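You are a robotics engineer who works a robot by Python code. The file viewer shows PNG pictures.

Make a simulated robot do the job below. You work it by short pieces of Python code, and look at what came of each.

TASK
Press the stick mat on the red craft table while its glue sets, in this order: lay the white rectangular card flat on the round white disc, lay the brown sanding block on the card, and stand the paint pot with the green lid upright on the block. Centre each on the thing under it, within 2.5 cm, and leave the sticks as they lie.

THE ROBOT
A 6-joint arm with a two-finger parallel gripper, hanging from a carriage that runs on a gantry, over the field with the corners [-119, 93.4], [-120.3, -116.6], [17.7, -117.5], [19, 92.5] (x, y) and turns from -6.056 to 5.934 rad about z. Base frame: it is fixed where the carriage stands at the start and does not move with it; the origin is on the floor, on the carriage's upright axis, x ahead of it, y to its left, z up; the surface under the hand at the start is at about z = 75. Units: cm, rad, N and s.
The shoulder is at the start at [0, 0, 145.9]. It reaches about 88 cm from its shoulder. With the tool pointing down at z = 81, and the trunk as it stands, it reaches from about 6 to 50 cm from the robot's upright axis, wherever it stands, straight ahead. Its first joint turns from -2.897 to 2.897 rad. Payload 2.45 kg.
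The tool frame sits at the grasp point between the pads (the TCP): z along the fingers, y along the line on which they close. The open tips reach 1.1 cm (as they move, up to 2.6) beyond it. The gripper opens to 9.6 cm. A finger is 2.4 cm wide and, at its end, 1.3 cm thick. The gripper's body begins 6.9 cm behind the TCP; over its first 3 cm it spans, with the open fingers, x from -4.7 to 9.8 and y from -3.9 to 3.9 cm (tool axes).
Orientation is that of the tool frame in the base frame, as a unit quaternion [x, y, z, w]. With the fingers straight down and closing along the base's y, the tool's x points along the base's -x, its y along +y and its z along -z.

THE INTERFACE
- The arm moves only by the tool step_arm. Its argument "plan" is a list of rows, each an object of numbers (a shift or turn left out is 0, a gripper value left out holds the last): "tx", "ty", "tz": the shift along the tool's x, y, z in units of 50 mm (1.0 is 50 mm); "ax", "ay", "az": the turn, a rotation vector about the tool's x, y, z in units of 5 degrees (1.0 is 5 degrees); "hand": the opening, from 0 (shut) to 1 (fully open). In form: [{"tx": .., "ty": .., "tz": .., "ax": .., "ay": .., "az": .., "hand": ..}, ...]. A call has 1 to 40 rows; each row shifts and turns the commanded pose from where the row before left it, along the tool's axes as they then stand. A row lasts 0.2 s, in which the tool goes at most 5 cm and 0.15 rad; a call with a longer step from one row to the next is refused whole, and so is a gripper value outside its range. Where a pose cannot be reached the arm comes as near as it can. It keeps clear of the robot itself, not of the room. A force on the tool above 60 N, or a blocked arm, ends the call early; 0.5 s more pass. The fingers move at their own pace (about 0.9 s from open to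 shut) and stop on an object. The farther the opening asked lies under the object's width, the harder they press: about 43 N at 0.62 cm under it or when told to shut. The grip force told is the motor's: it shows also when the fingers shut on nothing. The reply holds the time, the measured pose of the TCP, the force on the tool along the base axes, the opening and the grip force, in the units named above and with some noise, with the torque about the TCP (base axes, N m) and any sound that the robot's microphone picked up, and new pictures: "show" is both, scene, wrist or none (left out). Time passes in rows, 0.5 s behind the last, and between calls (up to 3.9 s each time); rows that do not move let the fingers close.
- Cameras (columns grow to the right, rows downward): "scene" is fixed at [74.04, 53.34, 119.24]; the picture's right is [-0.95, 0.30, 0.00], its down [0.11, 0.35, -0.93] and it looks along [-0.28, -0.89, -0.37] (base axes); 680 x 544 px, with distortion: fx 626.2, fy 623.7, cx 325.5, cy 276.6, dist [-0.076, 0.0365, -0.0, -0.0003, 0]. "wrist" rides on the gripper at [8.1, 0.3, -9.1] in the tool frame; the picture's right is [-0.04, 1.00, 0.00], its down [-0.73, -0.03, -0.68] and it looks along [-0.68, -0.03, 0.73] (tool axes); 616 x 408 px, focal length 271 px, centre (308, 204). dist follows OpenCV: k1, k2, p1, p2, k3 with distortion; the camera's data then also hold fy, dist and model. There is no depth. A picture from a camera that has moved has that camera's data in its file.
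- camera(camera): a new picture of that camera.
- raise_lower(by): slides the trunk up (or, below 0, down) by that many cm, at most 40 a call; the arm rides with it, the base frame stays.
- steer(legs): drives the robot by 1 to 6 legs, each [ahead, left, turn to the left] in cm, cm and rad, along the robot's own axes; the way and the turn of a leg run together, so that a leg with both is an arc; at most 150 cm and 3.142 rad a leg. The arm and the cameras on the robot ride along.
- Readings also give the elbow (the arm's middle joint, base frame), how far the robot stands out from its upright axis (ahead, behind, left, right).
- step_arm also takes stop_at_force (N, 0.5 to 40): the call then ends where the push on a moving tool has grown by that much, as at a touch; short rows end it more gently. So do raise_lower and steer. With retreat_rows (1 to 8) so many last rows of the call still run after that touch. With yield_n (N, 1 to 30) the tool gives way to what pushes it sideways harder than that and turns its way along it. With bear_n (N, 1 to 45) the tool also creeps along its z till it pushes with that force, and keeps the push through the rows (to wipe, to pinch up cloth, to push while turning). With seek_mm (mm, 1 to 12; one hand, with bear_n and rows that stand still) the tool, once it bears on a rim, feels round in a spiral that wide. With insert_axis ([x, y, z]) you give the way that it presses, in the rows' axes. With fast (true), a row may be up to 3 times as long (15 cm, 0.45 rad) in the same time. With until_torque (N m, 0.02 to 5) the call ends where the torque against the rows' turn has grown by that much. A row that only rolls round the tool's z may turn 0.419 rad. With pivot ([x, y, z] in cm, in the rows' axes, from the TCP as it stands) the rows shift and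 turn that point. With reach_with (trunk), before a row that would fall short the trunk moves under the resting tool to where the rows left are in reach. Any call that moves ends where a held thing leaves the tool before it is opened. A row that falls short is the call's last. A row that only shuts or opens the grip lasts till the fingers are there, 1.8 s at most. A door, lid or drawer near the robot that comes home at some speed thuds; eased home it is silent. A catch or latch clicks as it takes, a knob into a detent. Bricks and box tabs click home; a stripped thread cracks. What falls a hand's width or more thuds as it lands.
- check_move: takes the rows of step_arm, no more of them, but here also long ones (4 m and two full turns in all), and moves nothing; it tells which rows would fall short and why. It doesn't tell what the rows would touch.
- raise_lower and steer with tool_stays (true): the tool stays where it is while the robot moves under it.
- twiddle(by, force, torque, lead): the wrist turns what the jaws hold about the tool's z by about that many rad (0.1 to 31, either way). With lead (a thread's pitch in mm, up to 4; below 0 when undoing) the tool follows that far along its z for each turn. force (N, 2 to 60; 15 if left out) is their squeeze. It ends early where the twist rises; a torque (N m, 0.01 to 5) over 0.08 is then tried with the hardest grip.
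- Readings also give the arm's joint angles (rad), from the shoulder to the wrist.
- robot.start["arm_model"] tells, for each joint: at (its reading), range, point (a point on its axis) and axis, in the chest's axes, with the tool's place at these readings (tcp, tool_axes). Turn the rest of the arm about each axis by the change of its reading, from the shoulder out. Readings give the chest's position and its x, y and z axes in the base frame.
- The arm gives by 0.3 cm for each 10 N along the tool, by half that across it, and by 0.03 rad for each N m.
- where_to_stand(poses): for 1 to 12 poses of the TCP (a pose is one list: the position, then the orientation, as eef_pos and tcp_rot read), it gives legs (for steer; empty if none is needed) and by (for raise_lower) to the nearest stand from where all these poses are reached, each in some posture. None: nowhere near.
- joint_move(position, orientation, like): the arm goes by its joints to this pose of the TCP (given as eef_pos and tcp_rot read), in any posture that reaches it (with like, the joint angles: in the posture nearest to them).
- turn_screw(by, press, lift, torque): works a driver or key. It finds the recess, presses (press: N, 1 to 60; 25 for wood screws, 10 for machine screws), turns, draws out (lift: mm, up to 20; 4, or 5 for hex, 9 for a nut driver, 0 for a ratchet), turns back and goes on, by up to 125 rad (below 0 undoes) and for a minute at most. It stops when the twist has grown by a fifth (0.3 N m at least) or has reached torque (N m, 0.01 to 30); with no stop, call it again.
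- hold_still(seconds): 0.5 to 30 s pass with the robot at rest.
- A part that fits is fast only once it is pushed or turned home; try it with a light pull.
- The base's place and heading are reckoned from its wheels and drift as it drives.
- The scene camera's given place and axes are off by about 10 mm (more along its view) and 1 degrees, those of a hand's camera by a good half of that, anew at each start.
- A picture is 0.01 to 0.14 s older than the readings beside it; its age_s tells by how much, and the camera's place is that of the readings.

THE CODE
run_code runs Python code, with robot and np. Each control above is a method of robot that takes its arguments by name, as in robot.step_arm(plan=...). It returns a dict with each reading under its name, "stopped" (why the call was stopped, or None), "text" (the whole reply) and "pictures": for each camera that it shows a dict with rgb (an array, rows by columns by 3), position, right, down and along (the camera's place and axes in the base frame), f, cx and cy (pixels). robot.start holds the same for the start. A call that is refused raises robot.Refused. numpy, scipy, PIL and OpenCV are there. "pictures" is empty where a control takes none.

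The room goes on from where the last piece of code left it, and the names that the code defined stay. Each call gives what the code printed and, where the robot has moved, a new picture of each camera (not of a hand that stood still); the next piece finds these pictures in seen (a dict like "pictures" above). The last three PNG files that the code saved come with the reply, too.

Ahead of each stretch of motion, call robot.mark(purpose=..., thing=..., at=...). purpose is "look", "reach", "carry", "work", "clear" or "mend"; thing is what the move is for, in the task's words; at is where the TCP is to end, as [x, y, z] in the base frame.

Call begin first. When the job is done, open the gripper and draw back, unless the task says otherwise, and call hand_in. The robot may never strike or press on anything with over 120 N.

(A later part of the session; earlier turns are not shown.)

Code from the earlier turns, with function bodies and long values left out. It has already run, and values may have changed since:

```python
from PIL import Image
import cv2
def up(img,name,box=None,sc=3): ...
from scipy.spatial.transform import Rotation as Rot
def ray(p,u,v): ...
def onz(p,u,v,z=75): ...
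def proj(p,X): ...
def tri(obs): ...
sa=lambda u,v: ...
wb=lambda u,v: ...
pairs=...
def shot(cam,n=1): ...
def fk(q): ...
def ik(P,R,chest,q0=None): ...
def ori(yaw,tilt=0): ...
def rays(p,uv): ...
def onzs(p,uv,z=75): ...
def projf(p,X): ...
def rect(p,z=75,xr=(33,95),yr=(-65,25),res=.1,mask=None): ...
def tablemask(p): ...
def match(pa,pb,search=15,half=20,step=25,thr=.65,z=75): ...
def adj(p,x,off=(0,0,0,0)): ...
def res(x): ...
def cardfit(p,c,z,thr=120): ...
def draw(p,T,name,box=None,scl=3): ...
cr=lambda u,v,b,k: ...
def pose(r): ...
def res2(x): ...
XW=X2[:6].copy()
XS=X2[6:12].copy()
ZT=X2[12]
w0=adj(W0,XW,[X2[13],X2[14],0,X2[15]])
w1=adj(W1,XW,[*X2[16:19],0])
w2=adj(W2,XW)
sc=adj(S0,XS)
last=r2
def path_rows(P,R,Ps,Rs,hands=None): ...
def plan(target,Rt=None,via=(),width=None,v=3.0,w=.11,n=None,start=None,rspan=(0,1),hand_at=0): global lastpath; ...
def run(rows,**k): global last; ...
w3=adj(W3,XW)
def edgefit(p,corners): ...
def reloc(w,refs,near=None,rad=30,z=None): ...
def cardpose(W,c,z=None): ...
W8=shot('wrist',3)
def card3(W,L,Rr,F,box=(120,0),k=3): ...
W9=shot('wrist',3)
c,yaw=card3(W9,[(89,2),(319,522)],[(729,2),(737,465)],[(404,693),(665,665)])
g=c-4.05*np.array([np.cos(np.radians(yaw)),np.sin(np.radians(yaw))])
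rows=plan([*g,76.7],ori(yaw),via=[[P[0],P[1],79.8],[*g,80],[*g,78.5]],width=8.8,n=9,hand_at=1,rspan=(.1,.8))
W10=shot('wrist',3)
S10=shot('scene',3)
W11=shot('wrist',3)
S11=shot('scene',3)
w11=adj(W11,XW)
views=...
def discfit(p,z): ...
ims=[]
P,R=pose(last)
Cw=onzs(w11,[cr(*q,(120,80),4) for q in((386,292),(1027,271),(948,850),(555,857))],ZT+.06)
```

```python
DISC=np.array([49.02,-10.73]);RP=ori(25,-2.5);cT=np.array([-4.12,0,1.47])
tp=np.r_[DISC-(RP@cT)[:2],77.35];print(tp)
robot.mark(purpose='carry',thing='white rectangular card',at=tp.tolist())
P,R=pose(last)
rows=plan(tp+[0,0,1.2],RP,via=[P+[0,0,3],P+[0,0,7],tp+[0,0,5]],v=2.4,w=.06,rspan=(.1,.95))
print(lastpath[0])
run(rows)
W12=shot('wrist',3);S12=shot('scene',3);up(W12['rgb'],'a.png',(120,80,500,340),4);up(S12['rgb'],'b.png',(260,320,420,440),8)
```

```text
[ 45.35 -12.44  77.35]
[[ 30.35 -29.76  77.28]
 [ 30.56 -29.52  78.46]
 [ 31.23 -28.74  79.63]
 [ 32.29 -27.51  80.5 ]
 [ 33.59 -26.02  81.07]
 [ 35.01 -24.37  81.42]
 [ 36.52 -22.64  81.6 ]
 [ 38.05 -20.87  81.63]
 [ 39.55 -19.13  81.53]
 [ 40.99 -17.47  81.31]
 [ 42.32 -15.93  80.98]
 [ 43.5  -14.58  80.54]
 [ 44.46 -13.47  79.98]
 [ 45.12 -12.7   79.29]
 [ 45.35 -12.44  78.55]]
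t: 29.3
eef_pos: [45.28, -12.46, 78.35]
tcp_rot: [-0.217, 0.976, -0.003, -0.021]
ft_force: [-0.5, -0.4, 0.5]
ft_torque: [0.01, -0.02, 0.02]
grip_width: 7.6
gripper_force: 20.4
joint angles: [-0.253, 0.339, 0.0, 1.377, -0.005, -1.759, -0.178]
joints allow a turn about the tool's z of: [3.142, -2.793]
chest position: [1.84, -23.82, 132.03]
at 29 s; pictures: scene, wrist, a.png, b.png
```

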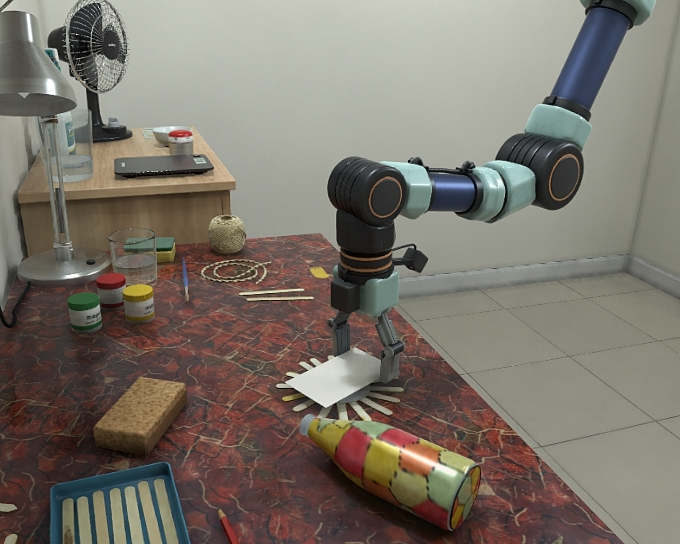

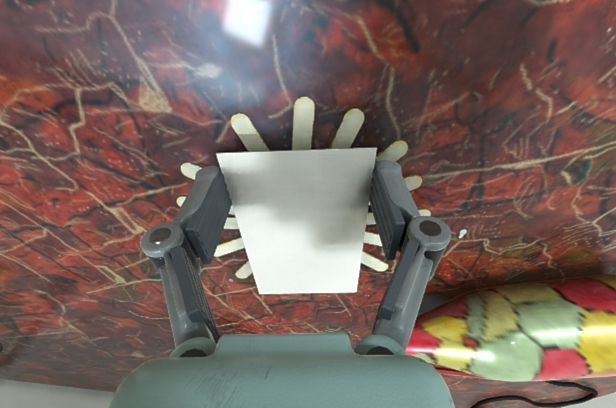

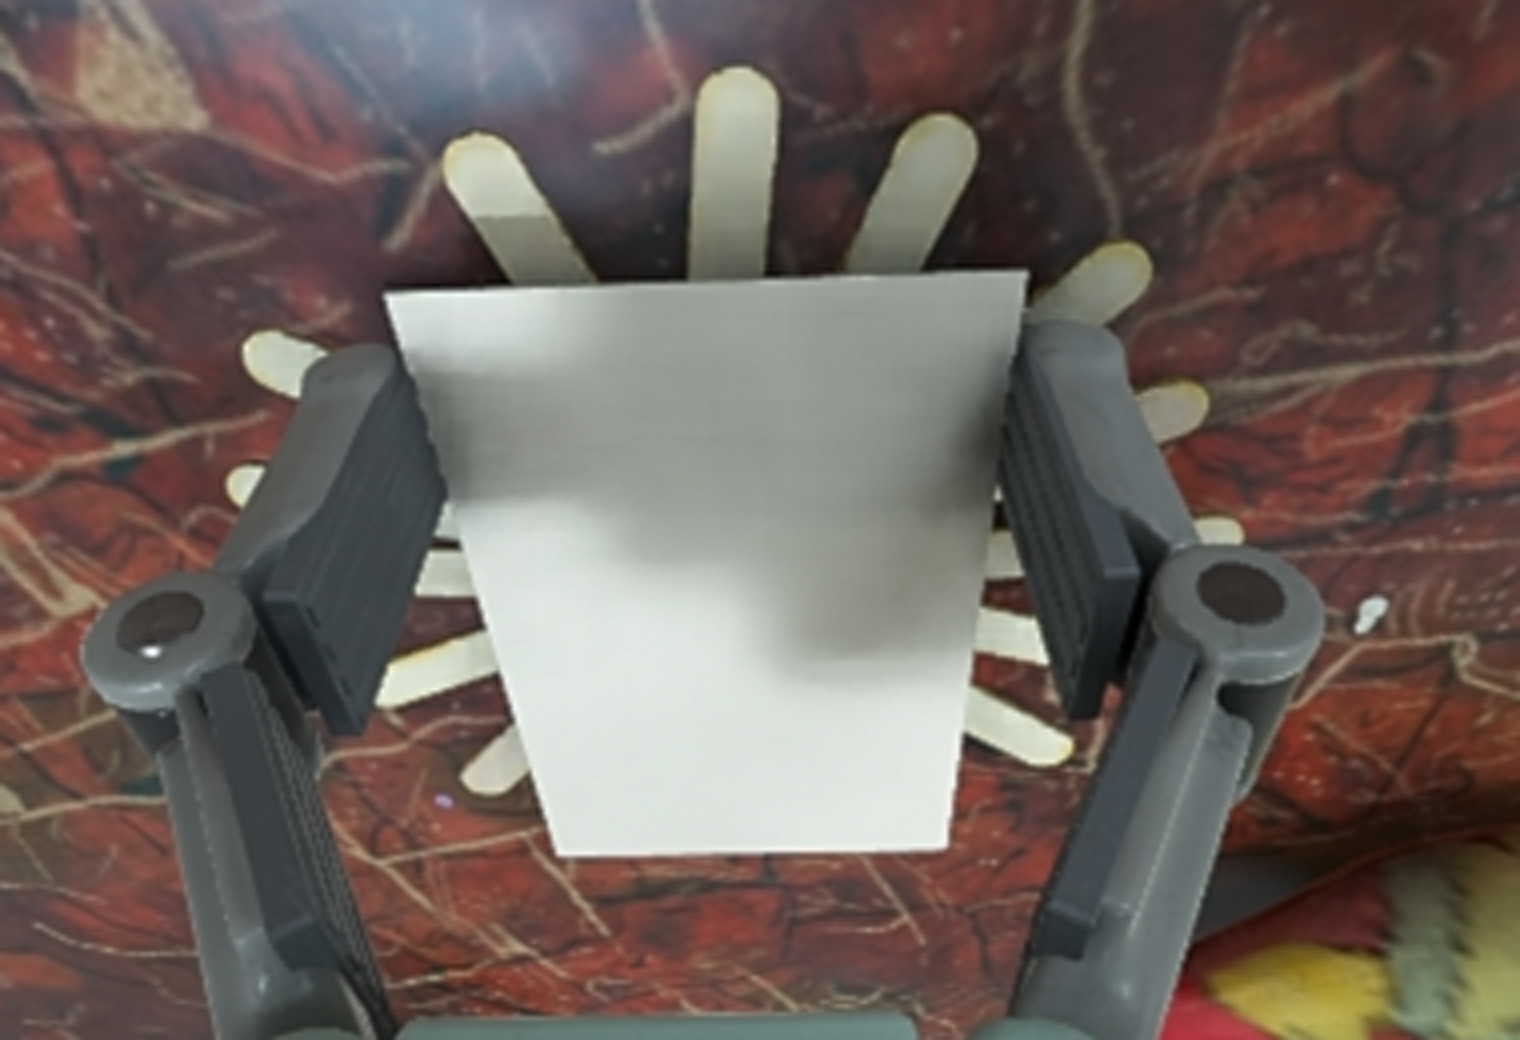

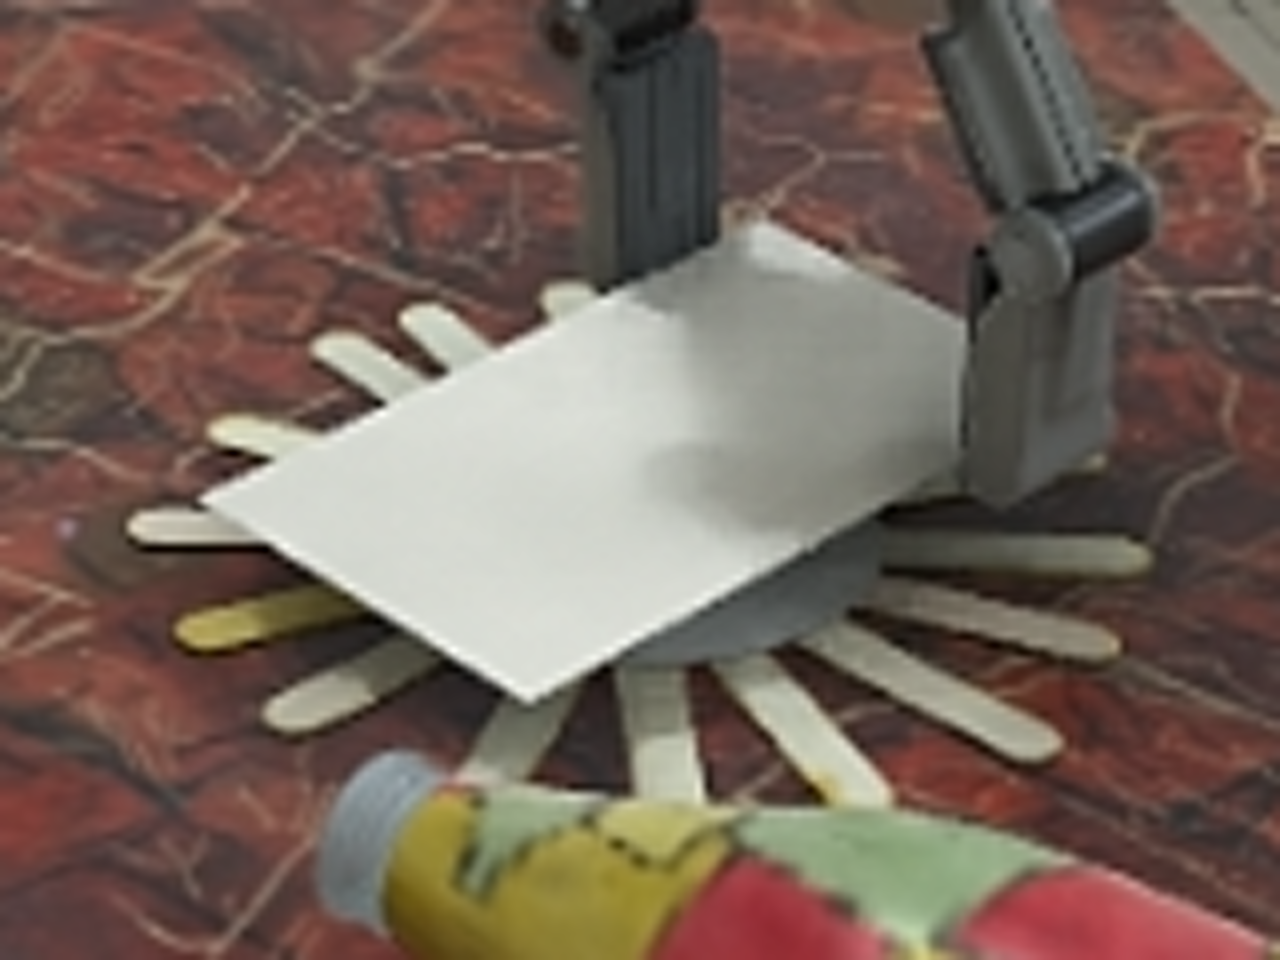

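```python
run(plan(tp+[0,0,-.02],RP,n=5),stop_at_force=3)
robot.mark(purpose='clear',thing='white rectangular card',at=[50,-13,85])
P,R=pose(last)
rows=[{'hand':8.6/9.6},{}]+plan([50,-13,85],ori(45,6),via=[P+[0,0,5]],v=2.5,w=.1,rspan=(.2,1))
run(rows)
W13=shot('wrist',3);S13=shot('scene',3);up(W13['rgb'],'a.png',None,2);up(S13['rgb'],'b.png',(260,320,420,440),8)
```

```text
t: 30.6
eef_pos: [45.42, -12.48, 77.25]
tcp_rot: [-0.217, 0.976, -0.003, -0.021]
ft_force: [-0.4, 0.2, 0.4]
ft_torque: [0.01, 0.01, -0.04]
grip_width: 7.6
gripper_force: 20.2
joint angles: [-0.253, 0.346, 0.0, 1.332, -0.005, -1.721, -0.178]
joints allow a turn about the tool's z of: [3.142, -2.793]
chest position: [1.84, -23.82, 132.03]

t: 33.1
eef_pos: [50.08, -12.87, 85.2]
tcp_rot: [-0.381, 0.924, 0.018, 0.044]
ft_force: [0.1, 0.0, 0.2]
ft_torque: [0.0, 0.07, 0.02]
grip_width: 8.62
gripper_force: 0.1
joint angles: [-0.194, 0.419, 0.0, 1.471, 0.054, -1.808, -0.567]
joints allow a turn about the tool's z of: [3.491, -2.443]
chest position: [1.83, -23.83, 132.03]
at 33 s; pictures: scene, wrist, a.png, b.png
```

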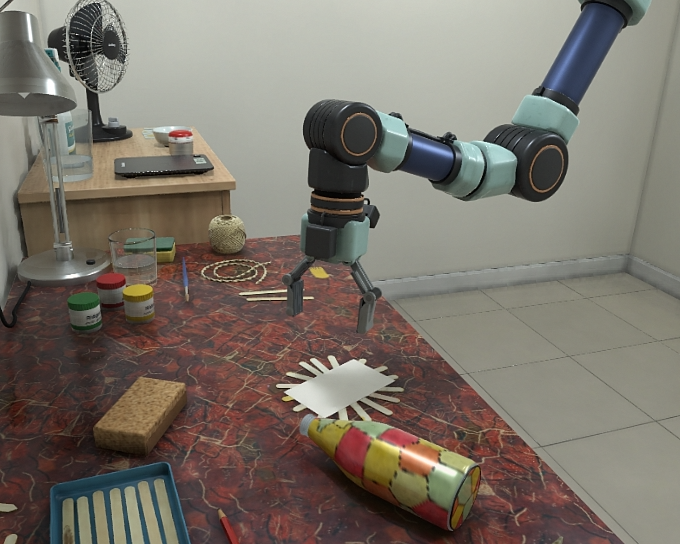

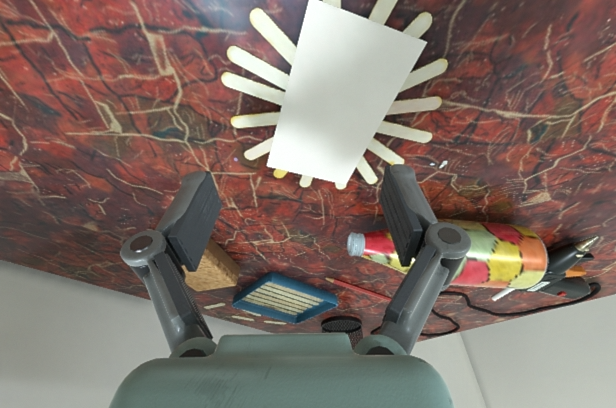

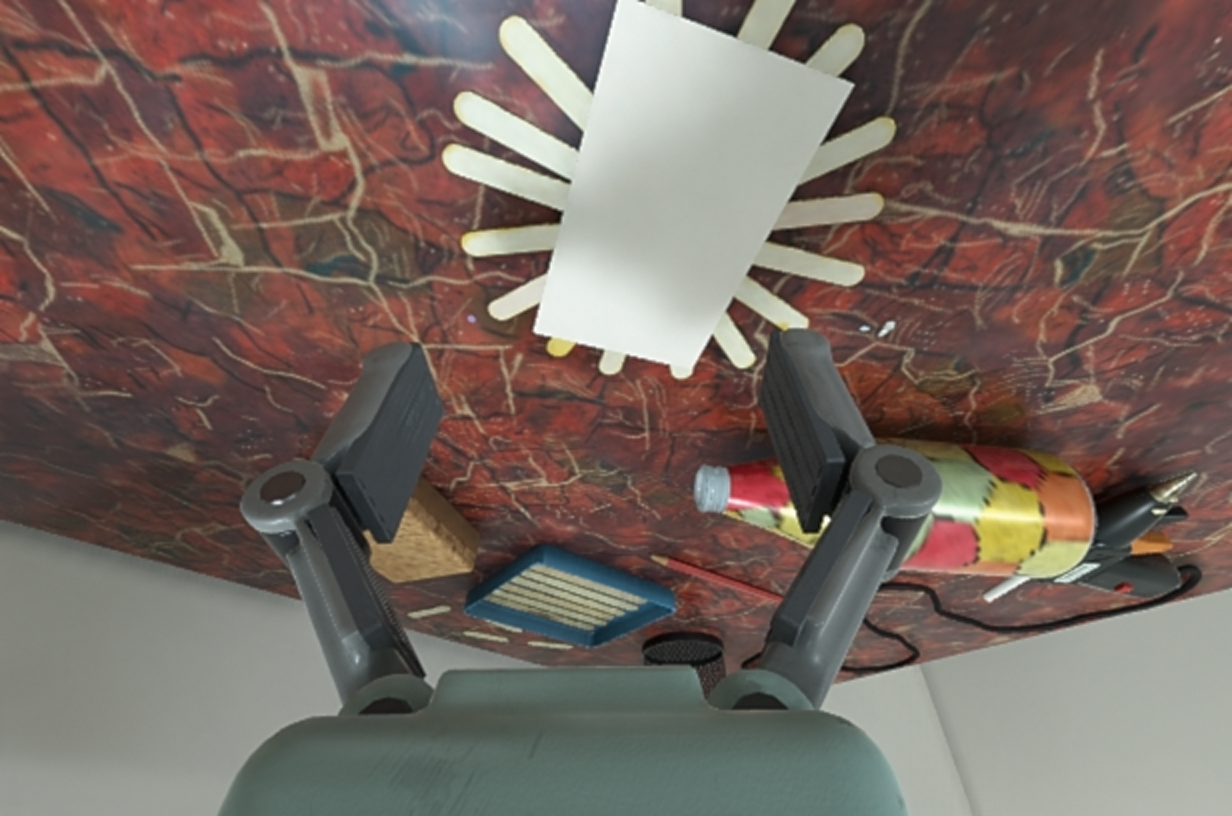

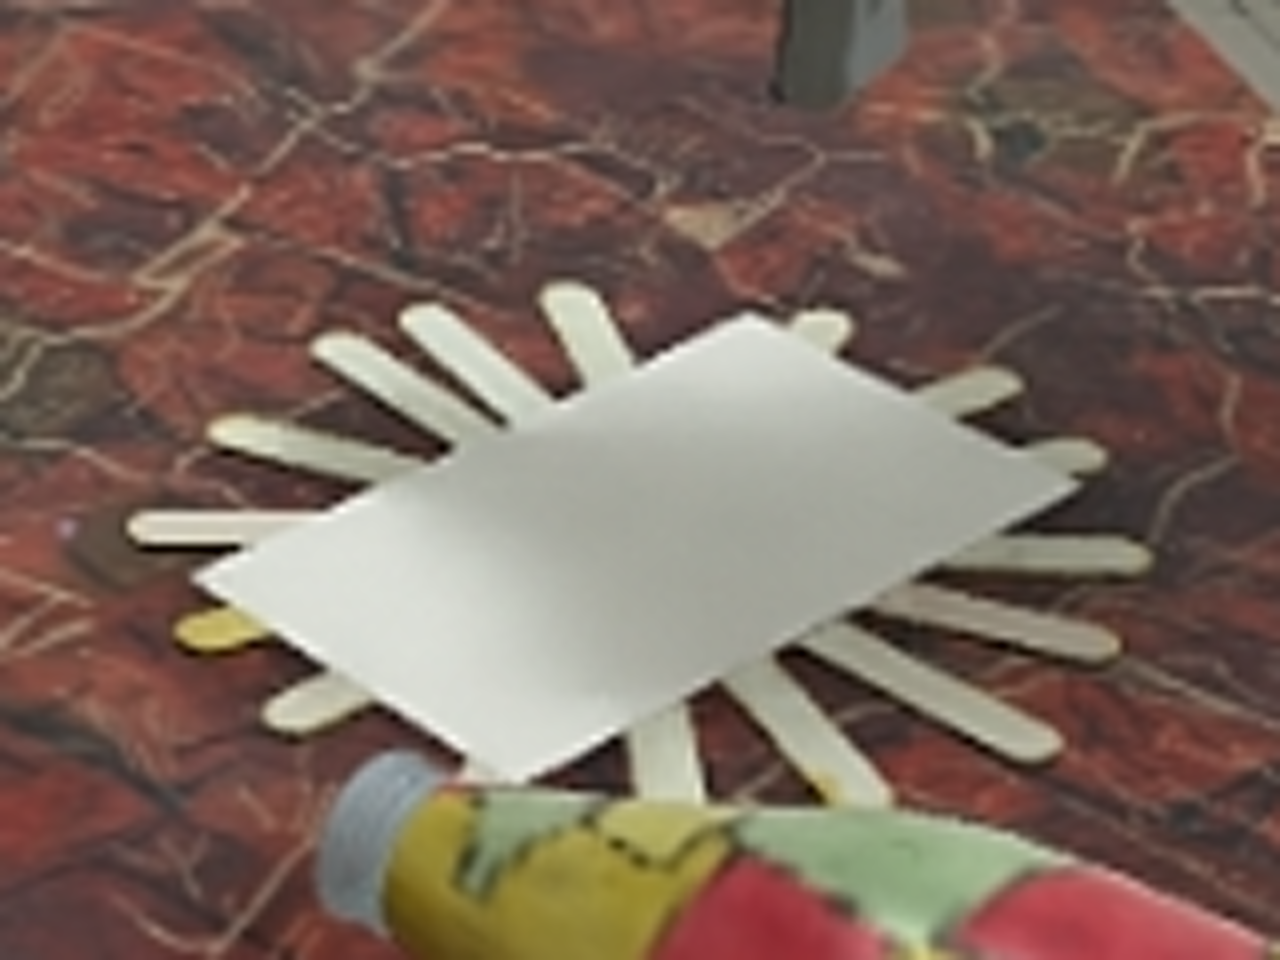

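```python
w13=reloc(adj(W13,XW),[w2,views['w0']],rad=35)
Cw=onzs(w13,[wb(*q) for q in((620,-6),(855,84),(695,369),(533,334))],ZT+.3);print('card',Cw.mean(0),'disc',DISC)
CARDC=Cw.mean(0)[:2];d=(Cw[3]-Cw[0])+(Cw[2]-Cw[1]);CARDYAW=np.degrees(np.arctan2(d[1],d[0]));print(CARDYAW)
ch=np.array([17.5,-22,132])
for P,R in (([73.4,-9.6,77.8],ori(60,12)),([73.4,-9.6,83],ori(60,12)),([49,-10.7,83],ori(25,12)),([49,-10.7,78],ori(25,12)),([80.3,-37.2,79],ori(5,25)),([77,-37.2,86],ori(5,25)),([49,-10.7,87],ori(15,25))):
    print(P,ik(np.array(P),R,ch))
robot.mark(purpose='reach',thing='brown sanding block',at=[73.4,-9.6,77.9])
last=robot.steer(legs=[[15.6,1.8,0]]);print(last['text'])
W14=shot('wrist',3);up(W14['rgb'],'a.png',None,2)
```

```text
reloc 465 [ 0.12  0.02 -0.03  0.06 -0.02 -0.04] 0.08
card [ 49.06 -10.63  75.2 ] disc [ 49.02 -10.73]
25.41576337172714
[73.4, -9.6, 77.8] (array([-0.16,  0.65,  0.  ,  0.82,  0.17, -1.34, -0.92]), 0.0)
[73.4, -9.6, 83] (array([-0.16,  0.62,  0.  ,  1.04,  0.16, -1.53, -0.89]), 0.0)
[49, -10.7, 83] (array([-0.33, -0.12,  0.  ,  2.08,  0.02, -1.76, -0.1 ]), 0.0)
[49, -10.7, 78] (array([-0.33, -0.15,  0.  ,  1.94,  0.02, -1.59, -0.1 ]), 0.0)
[80.3, -37.2, 79] (array([ 0.29,  0.74,  0.  ,  0.64,  0.19, -0.98, -0.45]), 0.0)
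[77, -37.2, 86] (array([ 0.31,  0.57,  0.  ,  1.19,  0.17, -1.35, -0.4 ]), 0.0)
[49, -10.7, 87] (array([-0.38, -0.23,  0.  ,  2.27, -0.05, -1.6 ,  0.1 ]), 0.0)
t: 34.7
eef_pos: [65.57, -11.2, 85.01]
tcp_rot: [-0.38, 0.924, 0.017, 0.045]
ft_force: [0.0, 0.7, 0.5]
ft_torque: [0.01, 0.01, 0.0]
grip_width: 8.62
gripper_force: 0.1
joint angles: [-0.194, 0.419, 0.0, 1.47, 0.054, -1.806, -0.565]
elbow: [34.64, -18.83, 100.9]
trunk travel left (down, up): [-27.4, 32.8]
robot x, y, heading: [17.59, -22.29, 0.005]
stands out: [53.2, 9.4, 15.6, 13.3]
chest position: [17.4, -22.14, 131.96]
chest axes: [[1.0, 0.0045, 0.0001], [-0.0045, 1.0, 0.0], [-0.0001, 0.0, 1.0]]
at 35 s; pictures: scene, wrist, a.png
```

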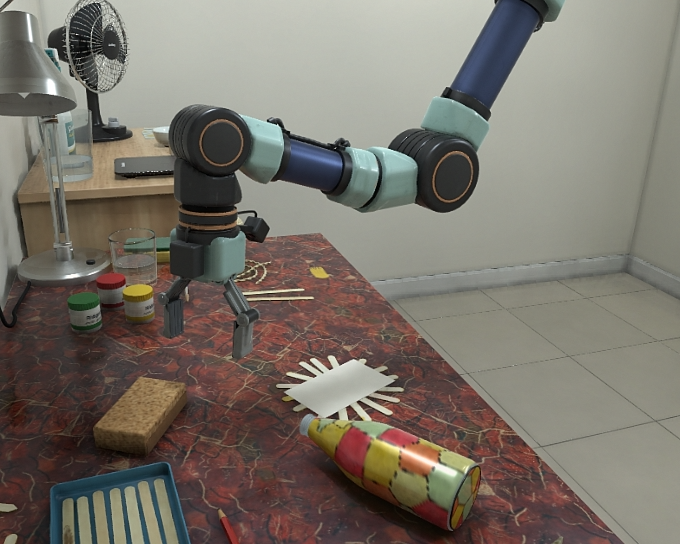

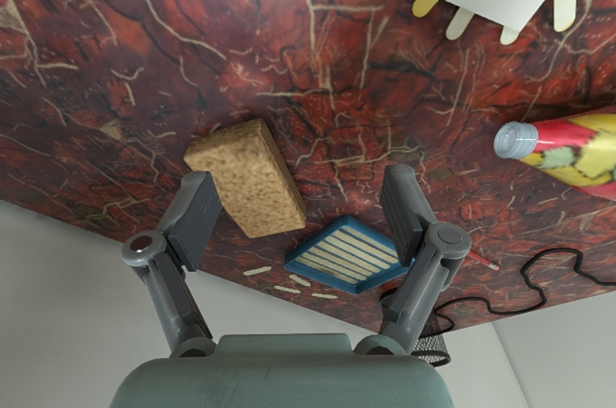

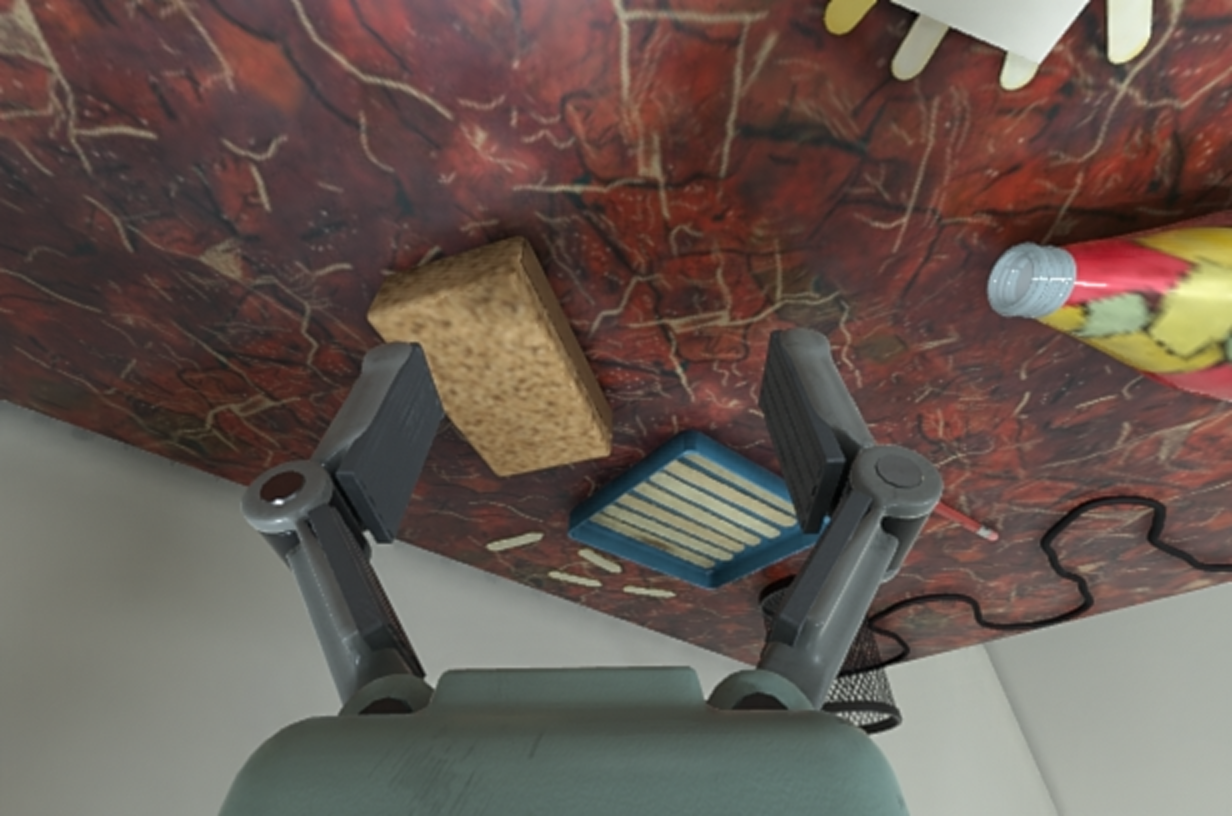

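```python
w14n=adj(W14,XW);w14=reloc(w14n,[w2,views['w0'],views['w1']],rad=35)
DR=w14n['position']-w14['position'];print('drift',DR)
B=[]
for k,q in (('blk1',(367,317)),('blk2',(521,273)),('blk3',(607,456)),('blk4',(500,478))):
    a,b=pairs[k];t=tri([(sc,*sa(*a)),(views['w0'],*wb(*b)),(w14,*wb(*q))]);print(t);B.append(q)
B=onzs(w14n,[wb(*q) for q in B],77.65);d=(B[3]-B[0])+(B[2]-B[1]);BY=np.degrees(np.arctan2(d[1],d[0]));BC=B.mean(0)
print(B,BC,BY,np.linalg.norm(B-np.roll(B,1,0),axis=1))
```

```text
reloc 750 [ 0.    0.02 -0.   -0.04 -0.03  0.06] 0.13
drift [-0.01 -0.01 -0.02]
(array([ 73.42, -15.71,  77.64]), [0.02, 0.09, 0.08])
(array([ 68.05, -12.73,  77.51]), [0.28, 0.38, 0.2])
(array([73.42, -3.54, 77.66]), [0.14, 0.45, 0.35])
(array([78.81, -6.35, 77.69]), [0.01, 0.08, 0.08])
[[ 73.48 -15.73  77.65]
 [ 68.05 -12.6   77.65]
 [ 73.84  -3.5   77.65]
 [ 78.93  -6.32  77.65]] [73.58 -9.54 77.65] 58.737880743312495 [10.87  6.26 10.79  5.82]
at 35 s; pictures: none, as the robot has not moved
```

```python
BY=59.4;dirb=np.array([np.cos(np.radians(BY)),np.sin(np.radians(BY)),0])
gb=np.array([73.5,-9.55,78.05])-.26*dirb;RB=ori(BY,11)
run(plan(gb,RB,via=[gb+[-1,-.5,7],gb+[0,0,5]],v=2.4,w=.08,rspan=(0,.65)))
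W15=shot('wrist',3);up(W15['rgb'],'a.png',(120,40,500,340),3)
```

```text
t: 36.5
eef_pos: [73.5, -9.81, 78.16]
tcp_rot: [-0.494, 0.864, 0.05, 0.081]
ft_force: [-1.4, 0.2, -0.5]
ft_torque: [0.02, -0.01, 0.01]
grip_width: 8.62
gripper_force: 0.0
joint angles: [-0.154, 0.674, 0.0, 0.796, 0.154, -1.356, -0.904]
joints allow a turn about the tool's z of: [3.84, -2.094]
chest position: [17.43, -22.14, 131.96]
at 36 s; pictures: scene, wrist, a.png
```

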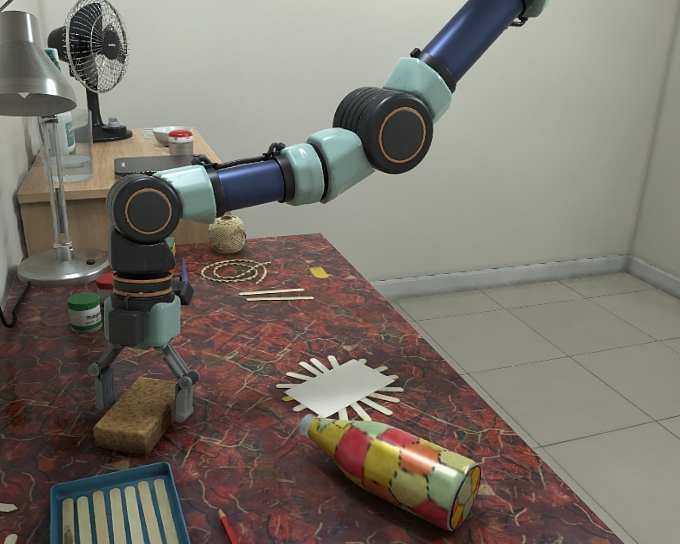

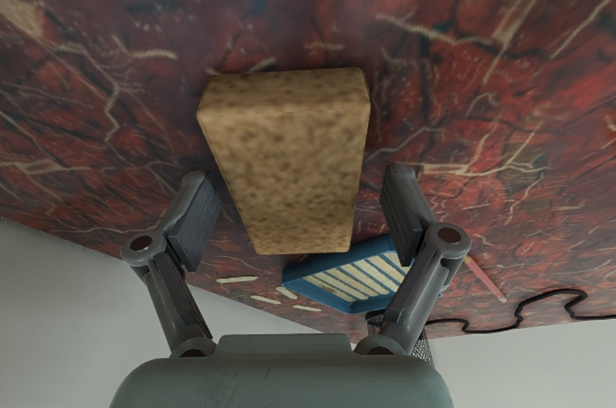

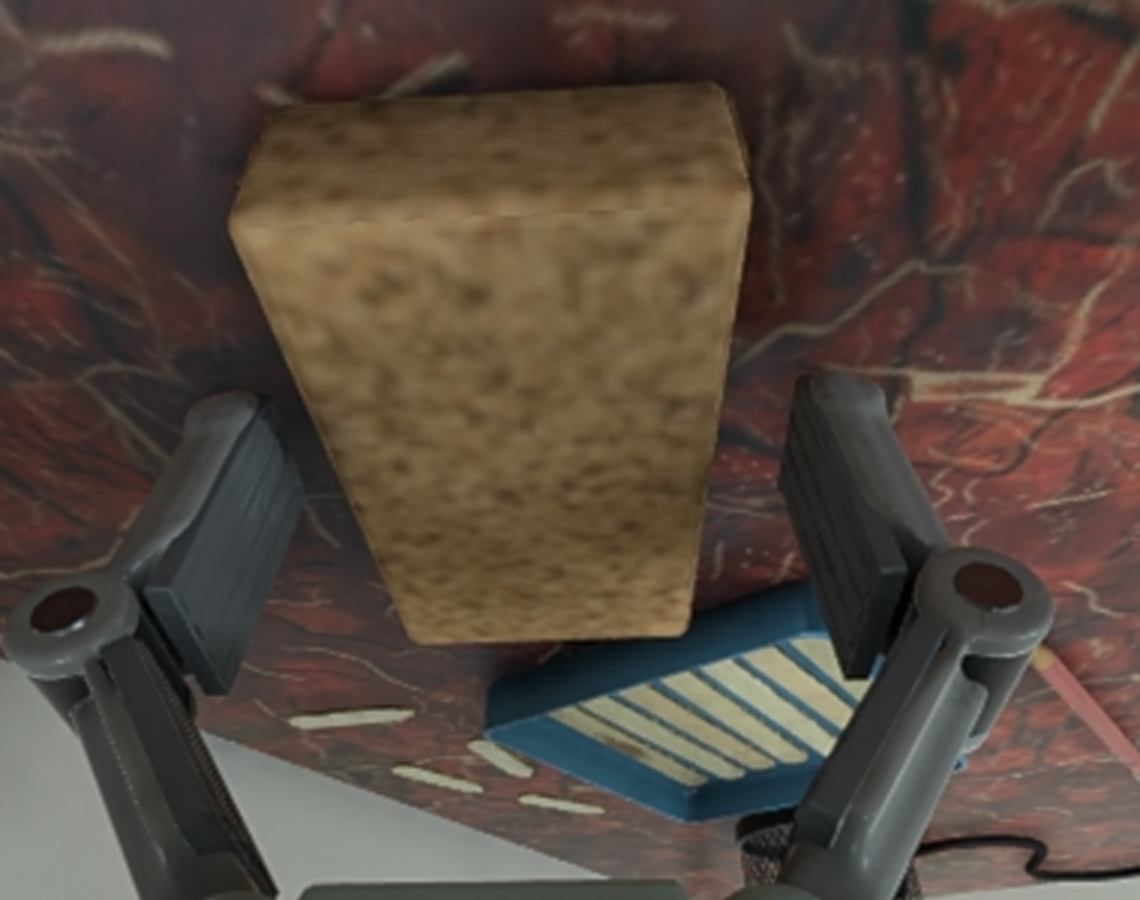

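```python
P,R=pose(last)
B=onzs(adj(W15,XW),[cr(*q,(120,40),3) for q in((228,224),(753,198),(690,636),(412,646))],77.65);print((B-P)@R)
run([{'hand':5.7/9.6},{},{}])
assert last['gripper_force']>10 and last['grip_width']>5.7
Pg,Rg=pose(last);bT=(B.mean(0)-Pg)@Rg;bT[1]=0;print(bT)
Rpl=Rot.from_euler('z',CARDYAW-BY,degrees=True).as_matrix()@Rg
tb=np.r_[CARDC-(Rpl@bT)[:2],Pg[2]+.3];print(tb)
robot.mark(purpose='carry',thing='brown sanding block',at=tb.tolist())
run(plan(tb+[0,0,1.1],Rpl,via=[Pg+[0,0,3],Pg+[0,0,6.5],tb+[0,0,5.5]],v=2.8,w=.08,rspan=(.1,.92)))
W16=shot('wrist',3);S16=shot('scene',3);up(W16['rgb'],'a.png',(120,0,500,340),3);up(S16['rgb'],'b.png',(260,310,420,440),7)
```

```text
[[ 5.07 -3.09 -0.48]
 [ 5.1   2.9  -0.45]
 [-5.48  3.06  1.6 ]
 [-5.56 -3.07  1.57]]
t: 37.8
eef_pos: [73.55, -9.8, 78.2]
tcp_rot: [-0.493, 0.865, 0.049, 0.081]
ft_force: [-1.8, -0.6, 3.1]
mean force: [-0.24, -0.08, 1.15]
ft_torque: [0.02, 0.06, 0.01]
grip_width: 6.2
gripper_force: 24.9
joint angles: [-0.154, 0.674, 0.0, 0.798, 0.154, -1.356, -0.904]
joints allow a turn about the tool's z of: [3.84, -2.094]
chest position: [17.44, -22.13, 131.96]

[-0.18  0.    0.59]
[ 48.8  -10.75  78.5 ]
t: 39.7
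eef_pos: [61.18, -10.25, 83.02]
tcp_rot: [-0.36, 0.928, 0.033, 0.091]
ft_force: [-0.2, 0.1, -0.1]
ft_torque: [0.01, 0.0, 0.01]
grip_width: 5.73
gripper_force: 0.0
joint angles: [-0.215, 0.23, 0.0, 1.669, 0.094, -1.728, -0.499]
joints allow a turn about the tool's z of: [3.491, -2.443]
chest position: [17.35, -22.06, 131.99]
stopped in row 8: the held thing left the tool; the commanded pose is now the measured one
at 40 s; pictures: scene, wrist, a.png, b.png
```

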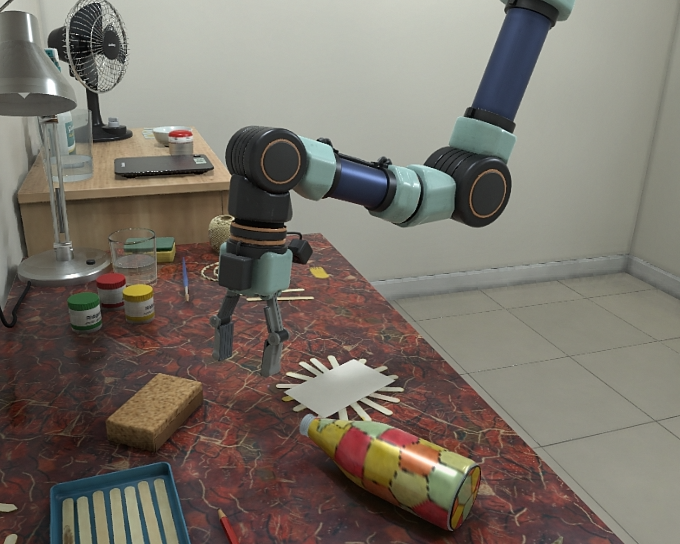

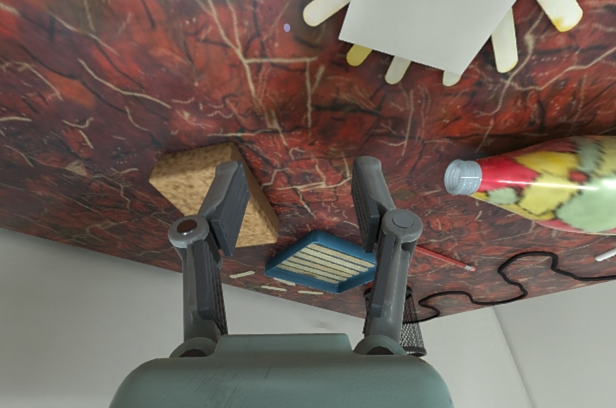

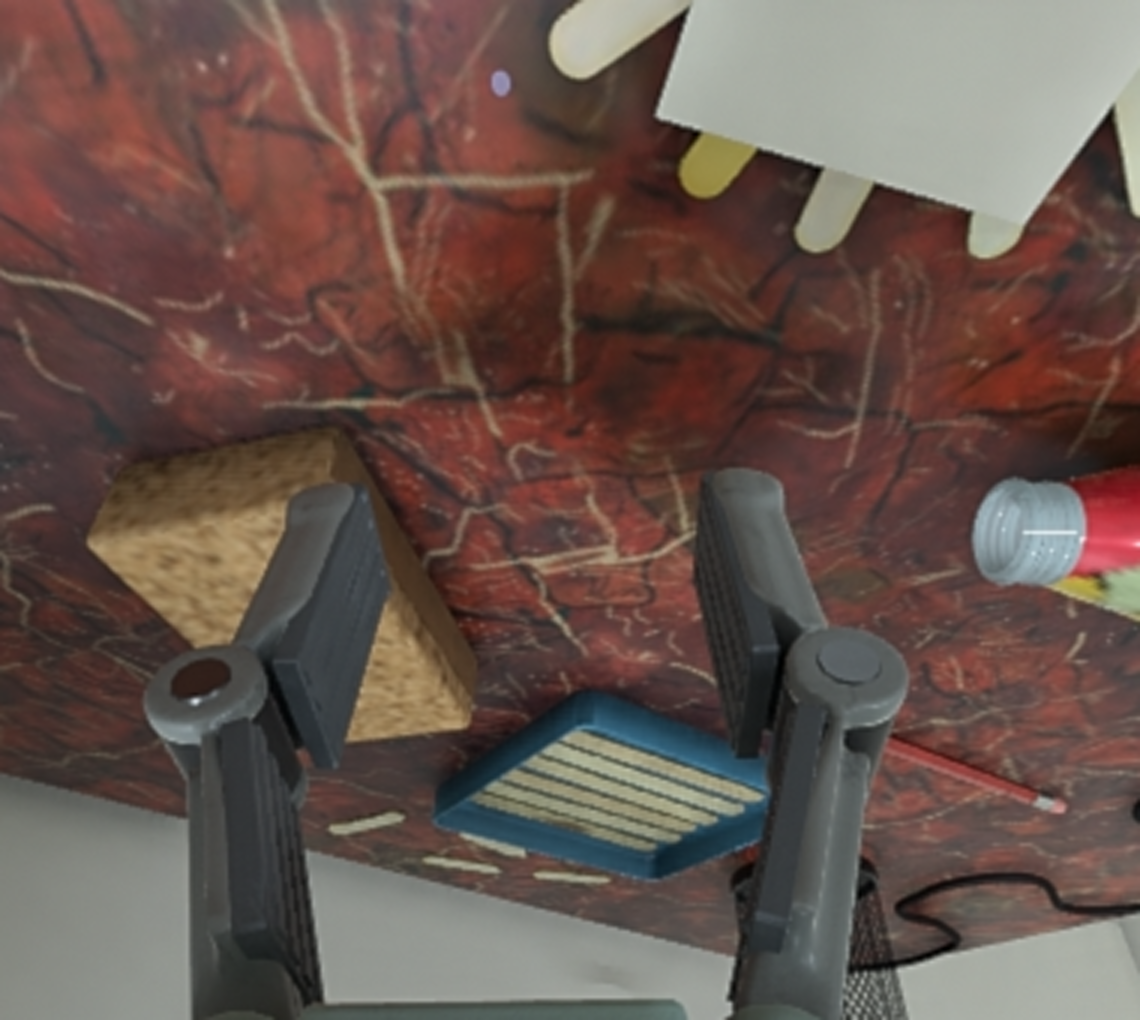

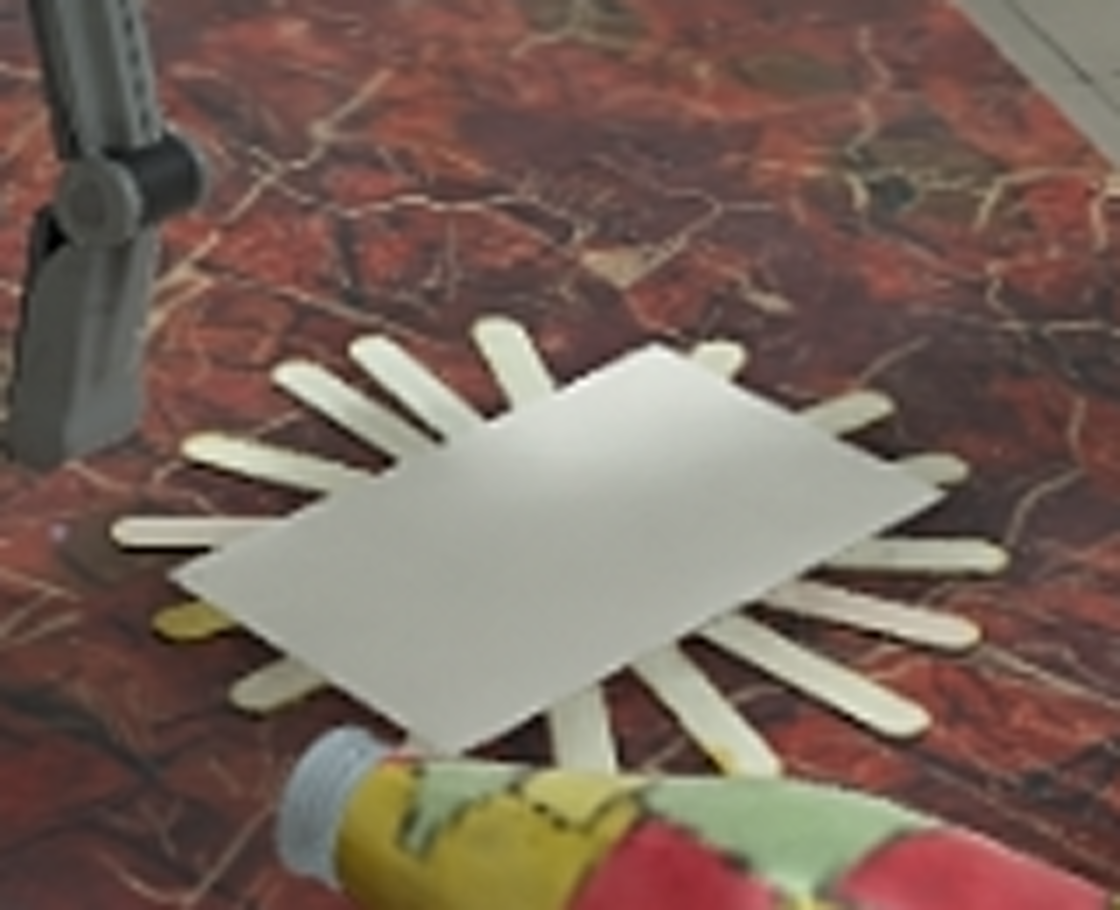

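```python
print(last['text'])
w16=adj(W16,XW);s16=adj(S16,XS)
B=onzs(w16,[cr(*q,(120,0),3) for q in((87,543),(468,730))],77.65);print(B,B.mean(0))
Bb=onzs(w16,[cr(*q,(120,0),3) for q in((340,427),(477,660))],75.0);print(Bb,np.degrees(np.arctan2(*(Bb[1]-Bb[0])[1::-1])))
dg=B[1]-B[0];BY2=np.degrees(np.arctan2(dg[1],dg[0])-np.arctan2(6.1,10.8));print(BY2,np.linalg.norm(dg))
def box(c,yaw,z0=ZT):
    Rz=Rot.from_euler('z',yaw,degrees=True).as_matrix()
    return np.array([np.r_[c[:2],z0]+Rz@[a*5.4,b*3.05,h] for a in(-1,1) for b in(-1,1) for h in(0,2.75)])
draw(s16,box(B.mean(0),BY2),'a.png',(80,350,230,480),7);draw(w16,box(B.mean(0),BY2),'b.png',(130,120,320,270),6)
draw(sc,box(np.array([73.55,-9.55]),59.4),'c.png',(80,350,230,480),7)
```

```text
t: 39.7
eef_pos: [61.18, -10.25, 83.02]
tcp_rot: [-0.36, 0.928, 0.033, 0.091]
ft_force: [-0.2, 0.1, -0.1]
ft_torque: [0.01, 0.0, 0.01]
grip_width: 5.73
gripper_force: 0.0
joint angles: [-0.215, 0.23, 0.0, 1.669, 0.094, -1.728, -0.499]
elbow: [28.6, -19.7, 98.61]
joints allow a turn about the tool's z of: [3.491, -2.443]
trunk travel left (down, up): [-27.4, 32.8]
robot x, y, heading: [17.64, -22.28, 0.005]
stands out: [47.9, 9.4, 15.8, 13.3]
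chest position: [17.35, -22.06, 131.99]
chest axes: [[1.0, 0.0045, 0.0003], [-0.0045, 1.0, 0.0], [-0.0003, 0.0, 1.0]]
stopped in row 8: the held thing left the tool; the commanded pose is now the measured one
[[ 70.98 -15.95  77.65]
 [ 72.82  -3.8   77.65]] [71.9  -9.87 77.65]
[[ 66.29 -12.3   75.  ]
 [ 72.62  -3.77  75.  ]] 53.379920741840806
51.94055260734512 12.293793515319873
at 40 s; pictures: a.png, b.png, c.png
```

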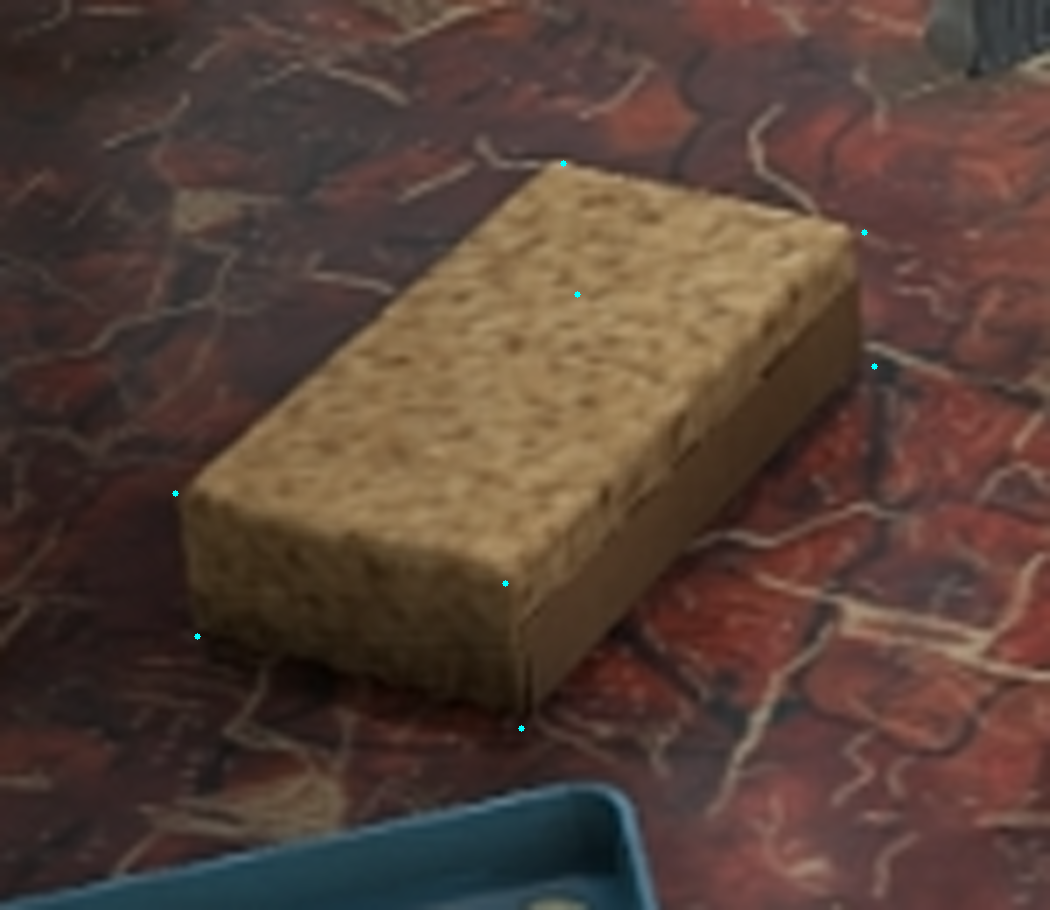

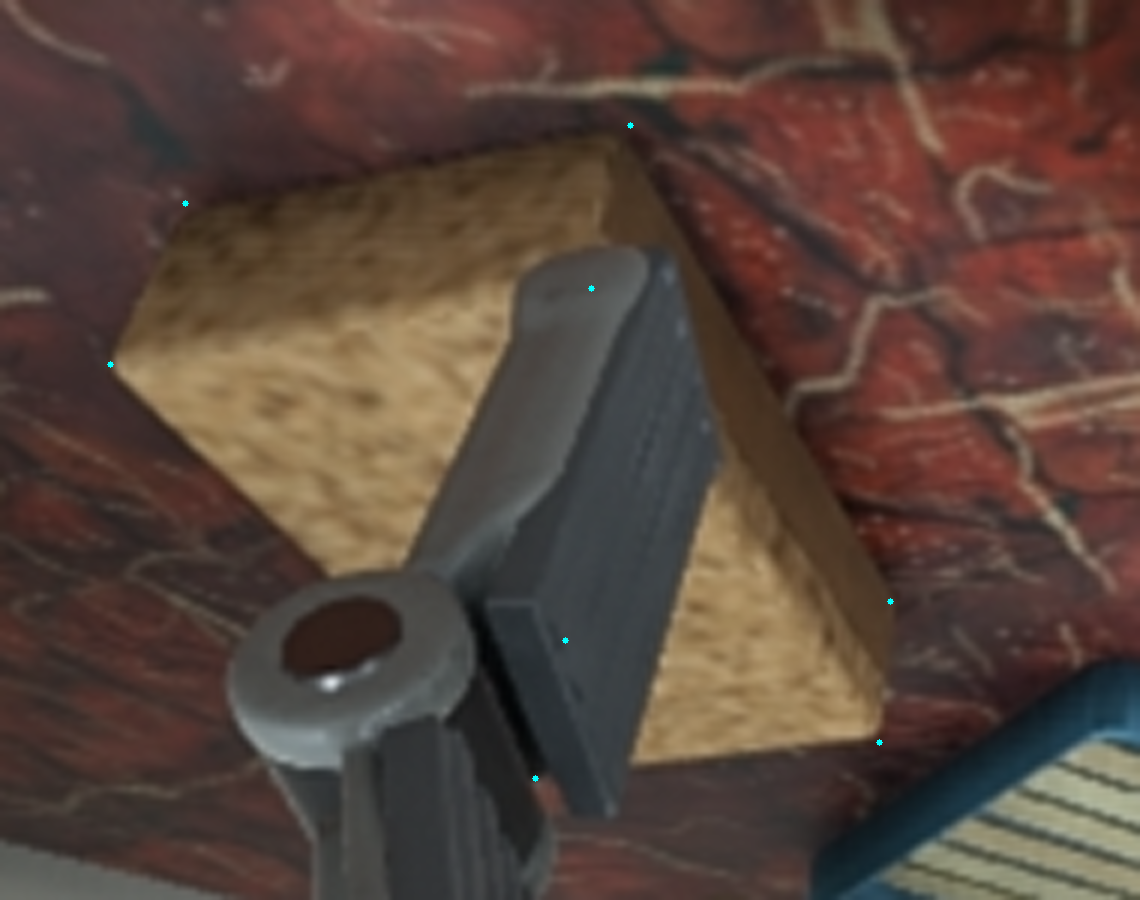

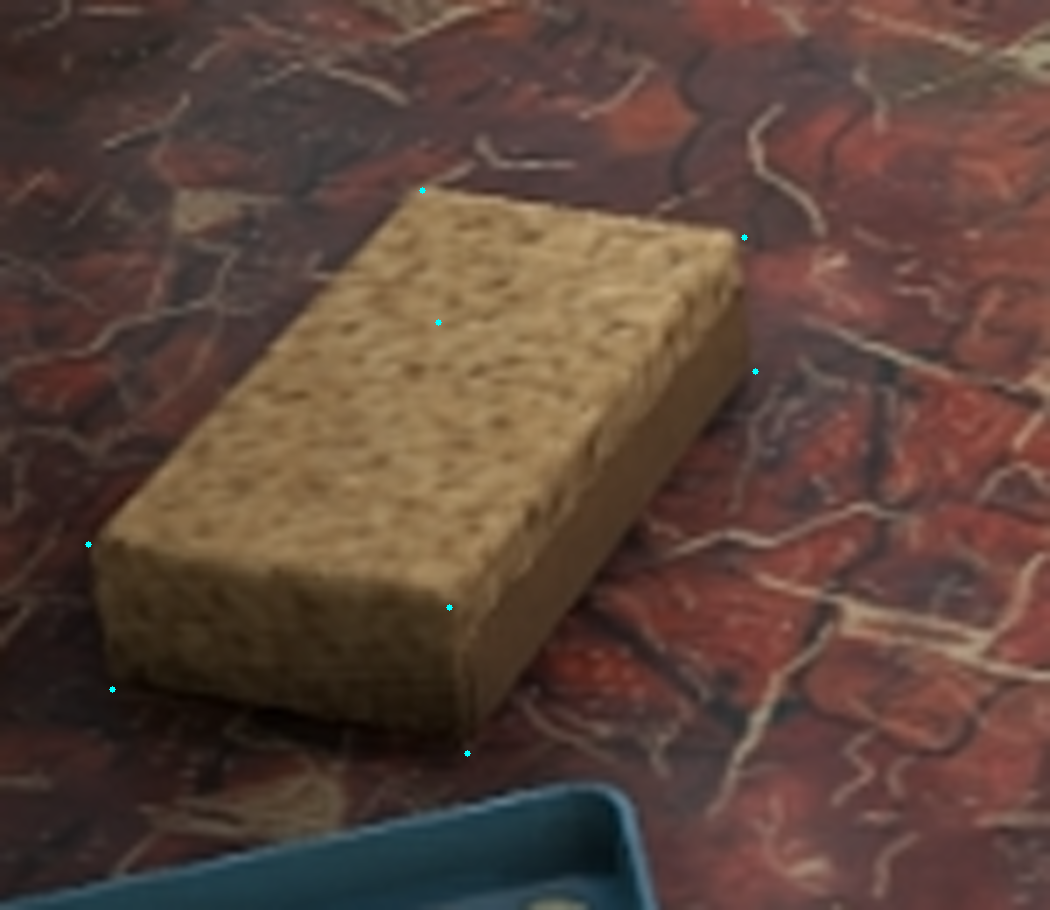

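```python
BY=52.4;gb=np.array([71.85,-9.9,77.65]);RB=ori(BY,0)
print(ik(gb,RB,np.array([17.4,-22.1,132])))
robot.mark(purpose='mend',thing='brown sanding block',at=gb.tolist())
rows=plan(gb,RB,via=[gb+[-1,0,7],gb+[0,0,6]],width=8.6,v=2.2,w=.08,rspan=(0,.7));print(lastpath[0])
run(rows)
W17=shot('wrist',3);up(W17['rgb'],'a.png',(120,40,500,340),3)
```

```text
(array([-0.22,  0.73,  0.  ,  0.69, -0.  , -1.42, -0.69]), 0.0)
[[ 61.98 -10.22  83.15]
 [ 63.24 -10.18  83.35]
 [ 64.86 -10.12  83.56]
 [ 66.73 -10.05  83.71]
 [ 68.72  -9.99  83.63]
 [ 70.55  -9.93  82.92]
 [ 71.51  -9.91  81.35]
 [ 71.78  -9.9   79.74]
 [ 71.84  -9.9   78.46]
 [ 71.85  -9.9   77.65]]
t: 42.2
eef_pos: [71.92, -9.87, 77.57]
tcp_rot: [-0.442, 0.897, 0.001, 0.001]
ft_force: [0.1, -0.5, 0.3]
ft_torque: [0.0, -0.03, 0.01]
grip_width: 8.59
gripper_force: 0.0
joint angles: [-0.216, 0.731, 0.0, 0.682, 0.002, -1.414, -0.695]
joints allow a turn about the tool's z of: [3.665, -2.269]
chest position: [17.32, -22.06, 131.99]
at 42 s; pictures: scene, wrist, a.png
```

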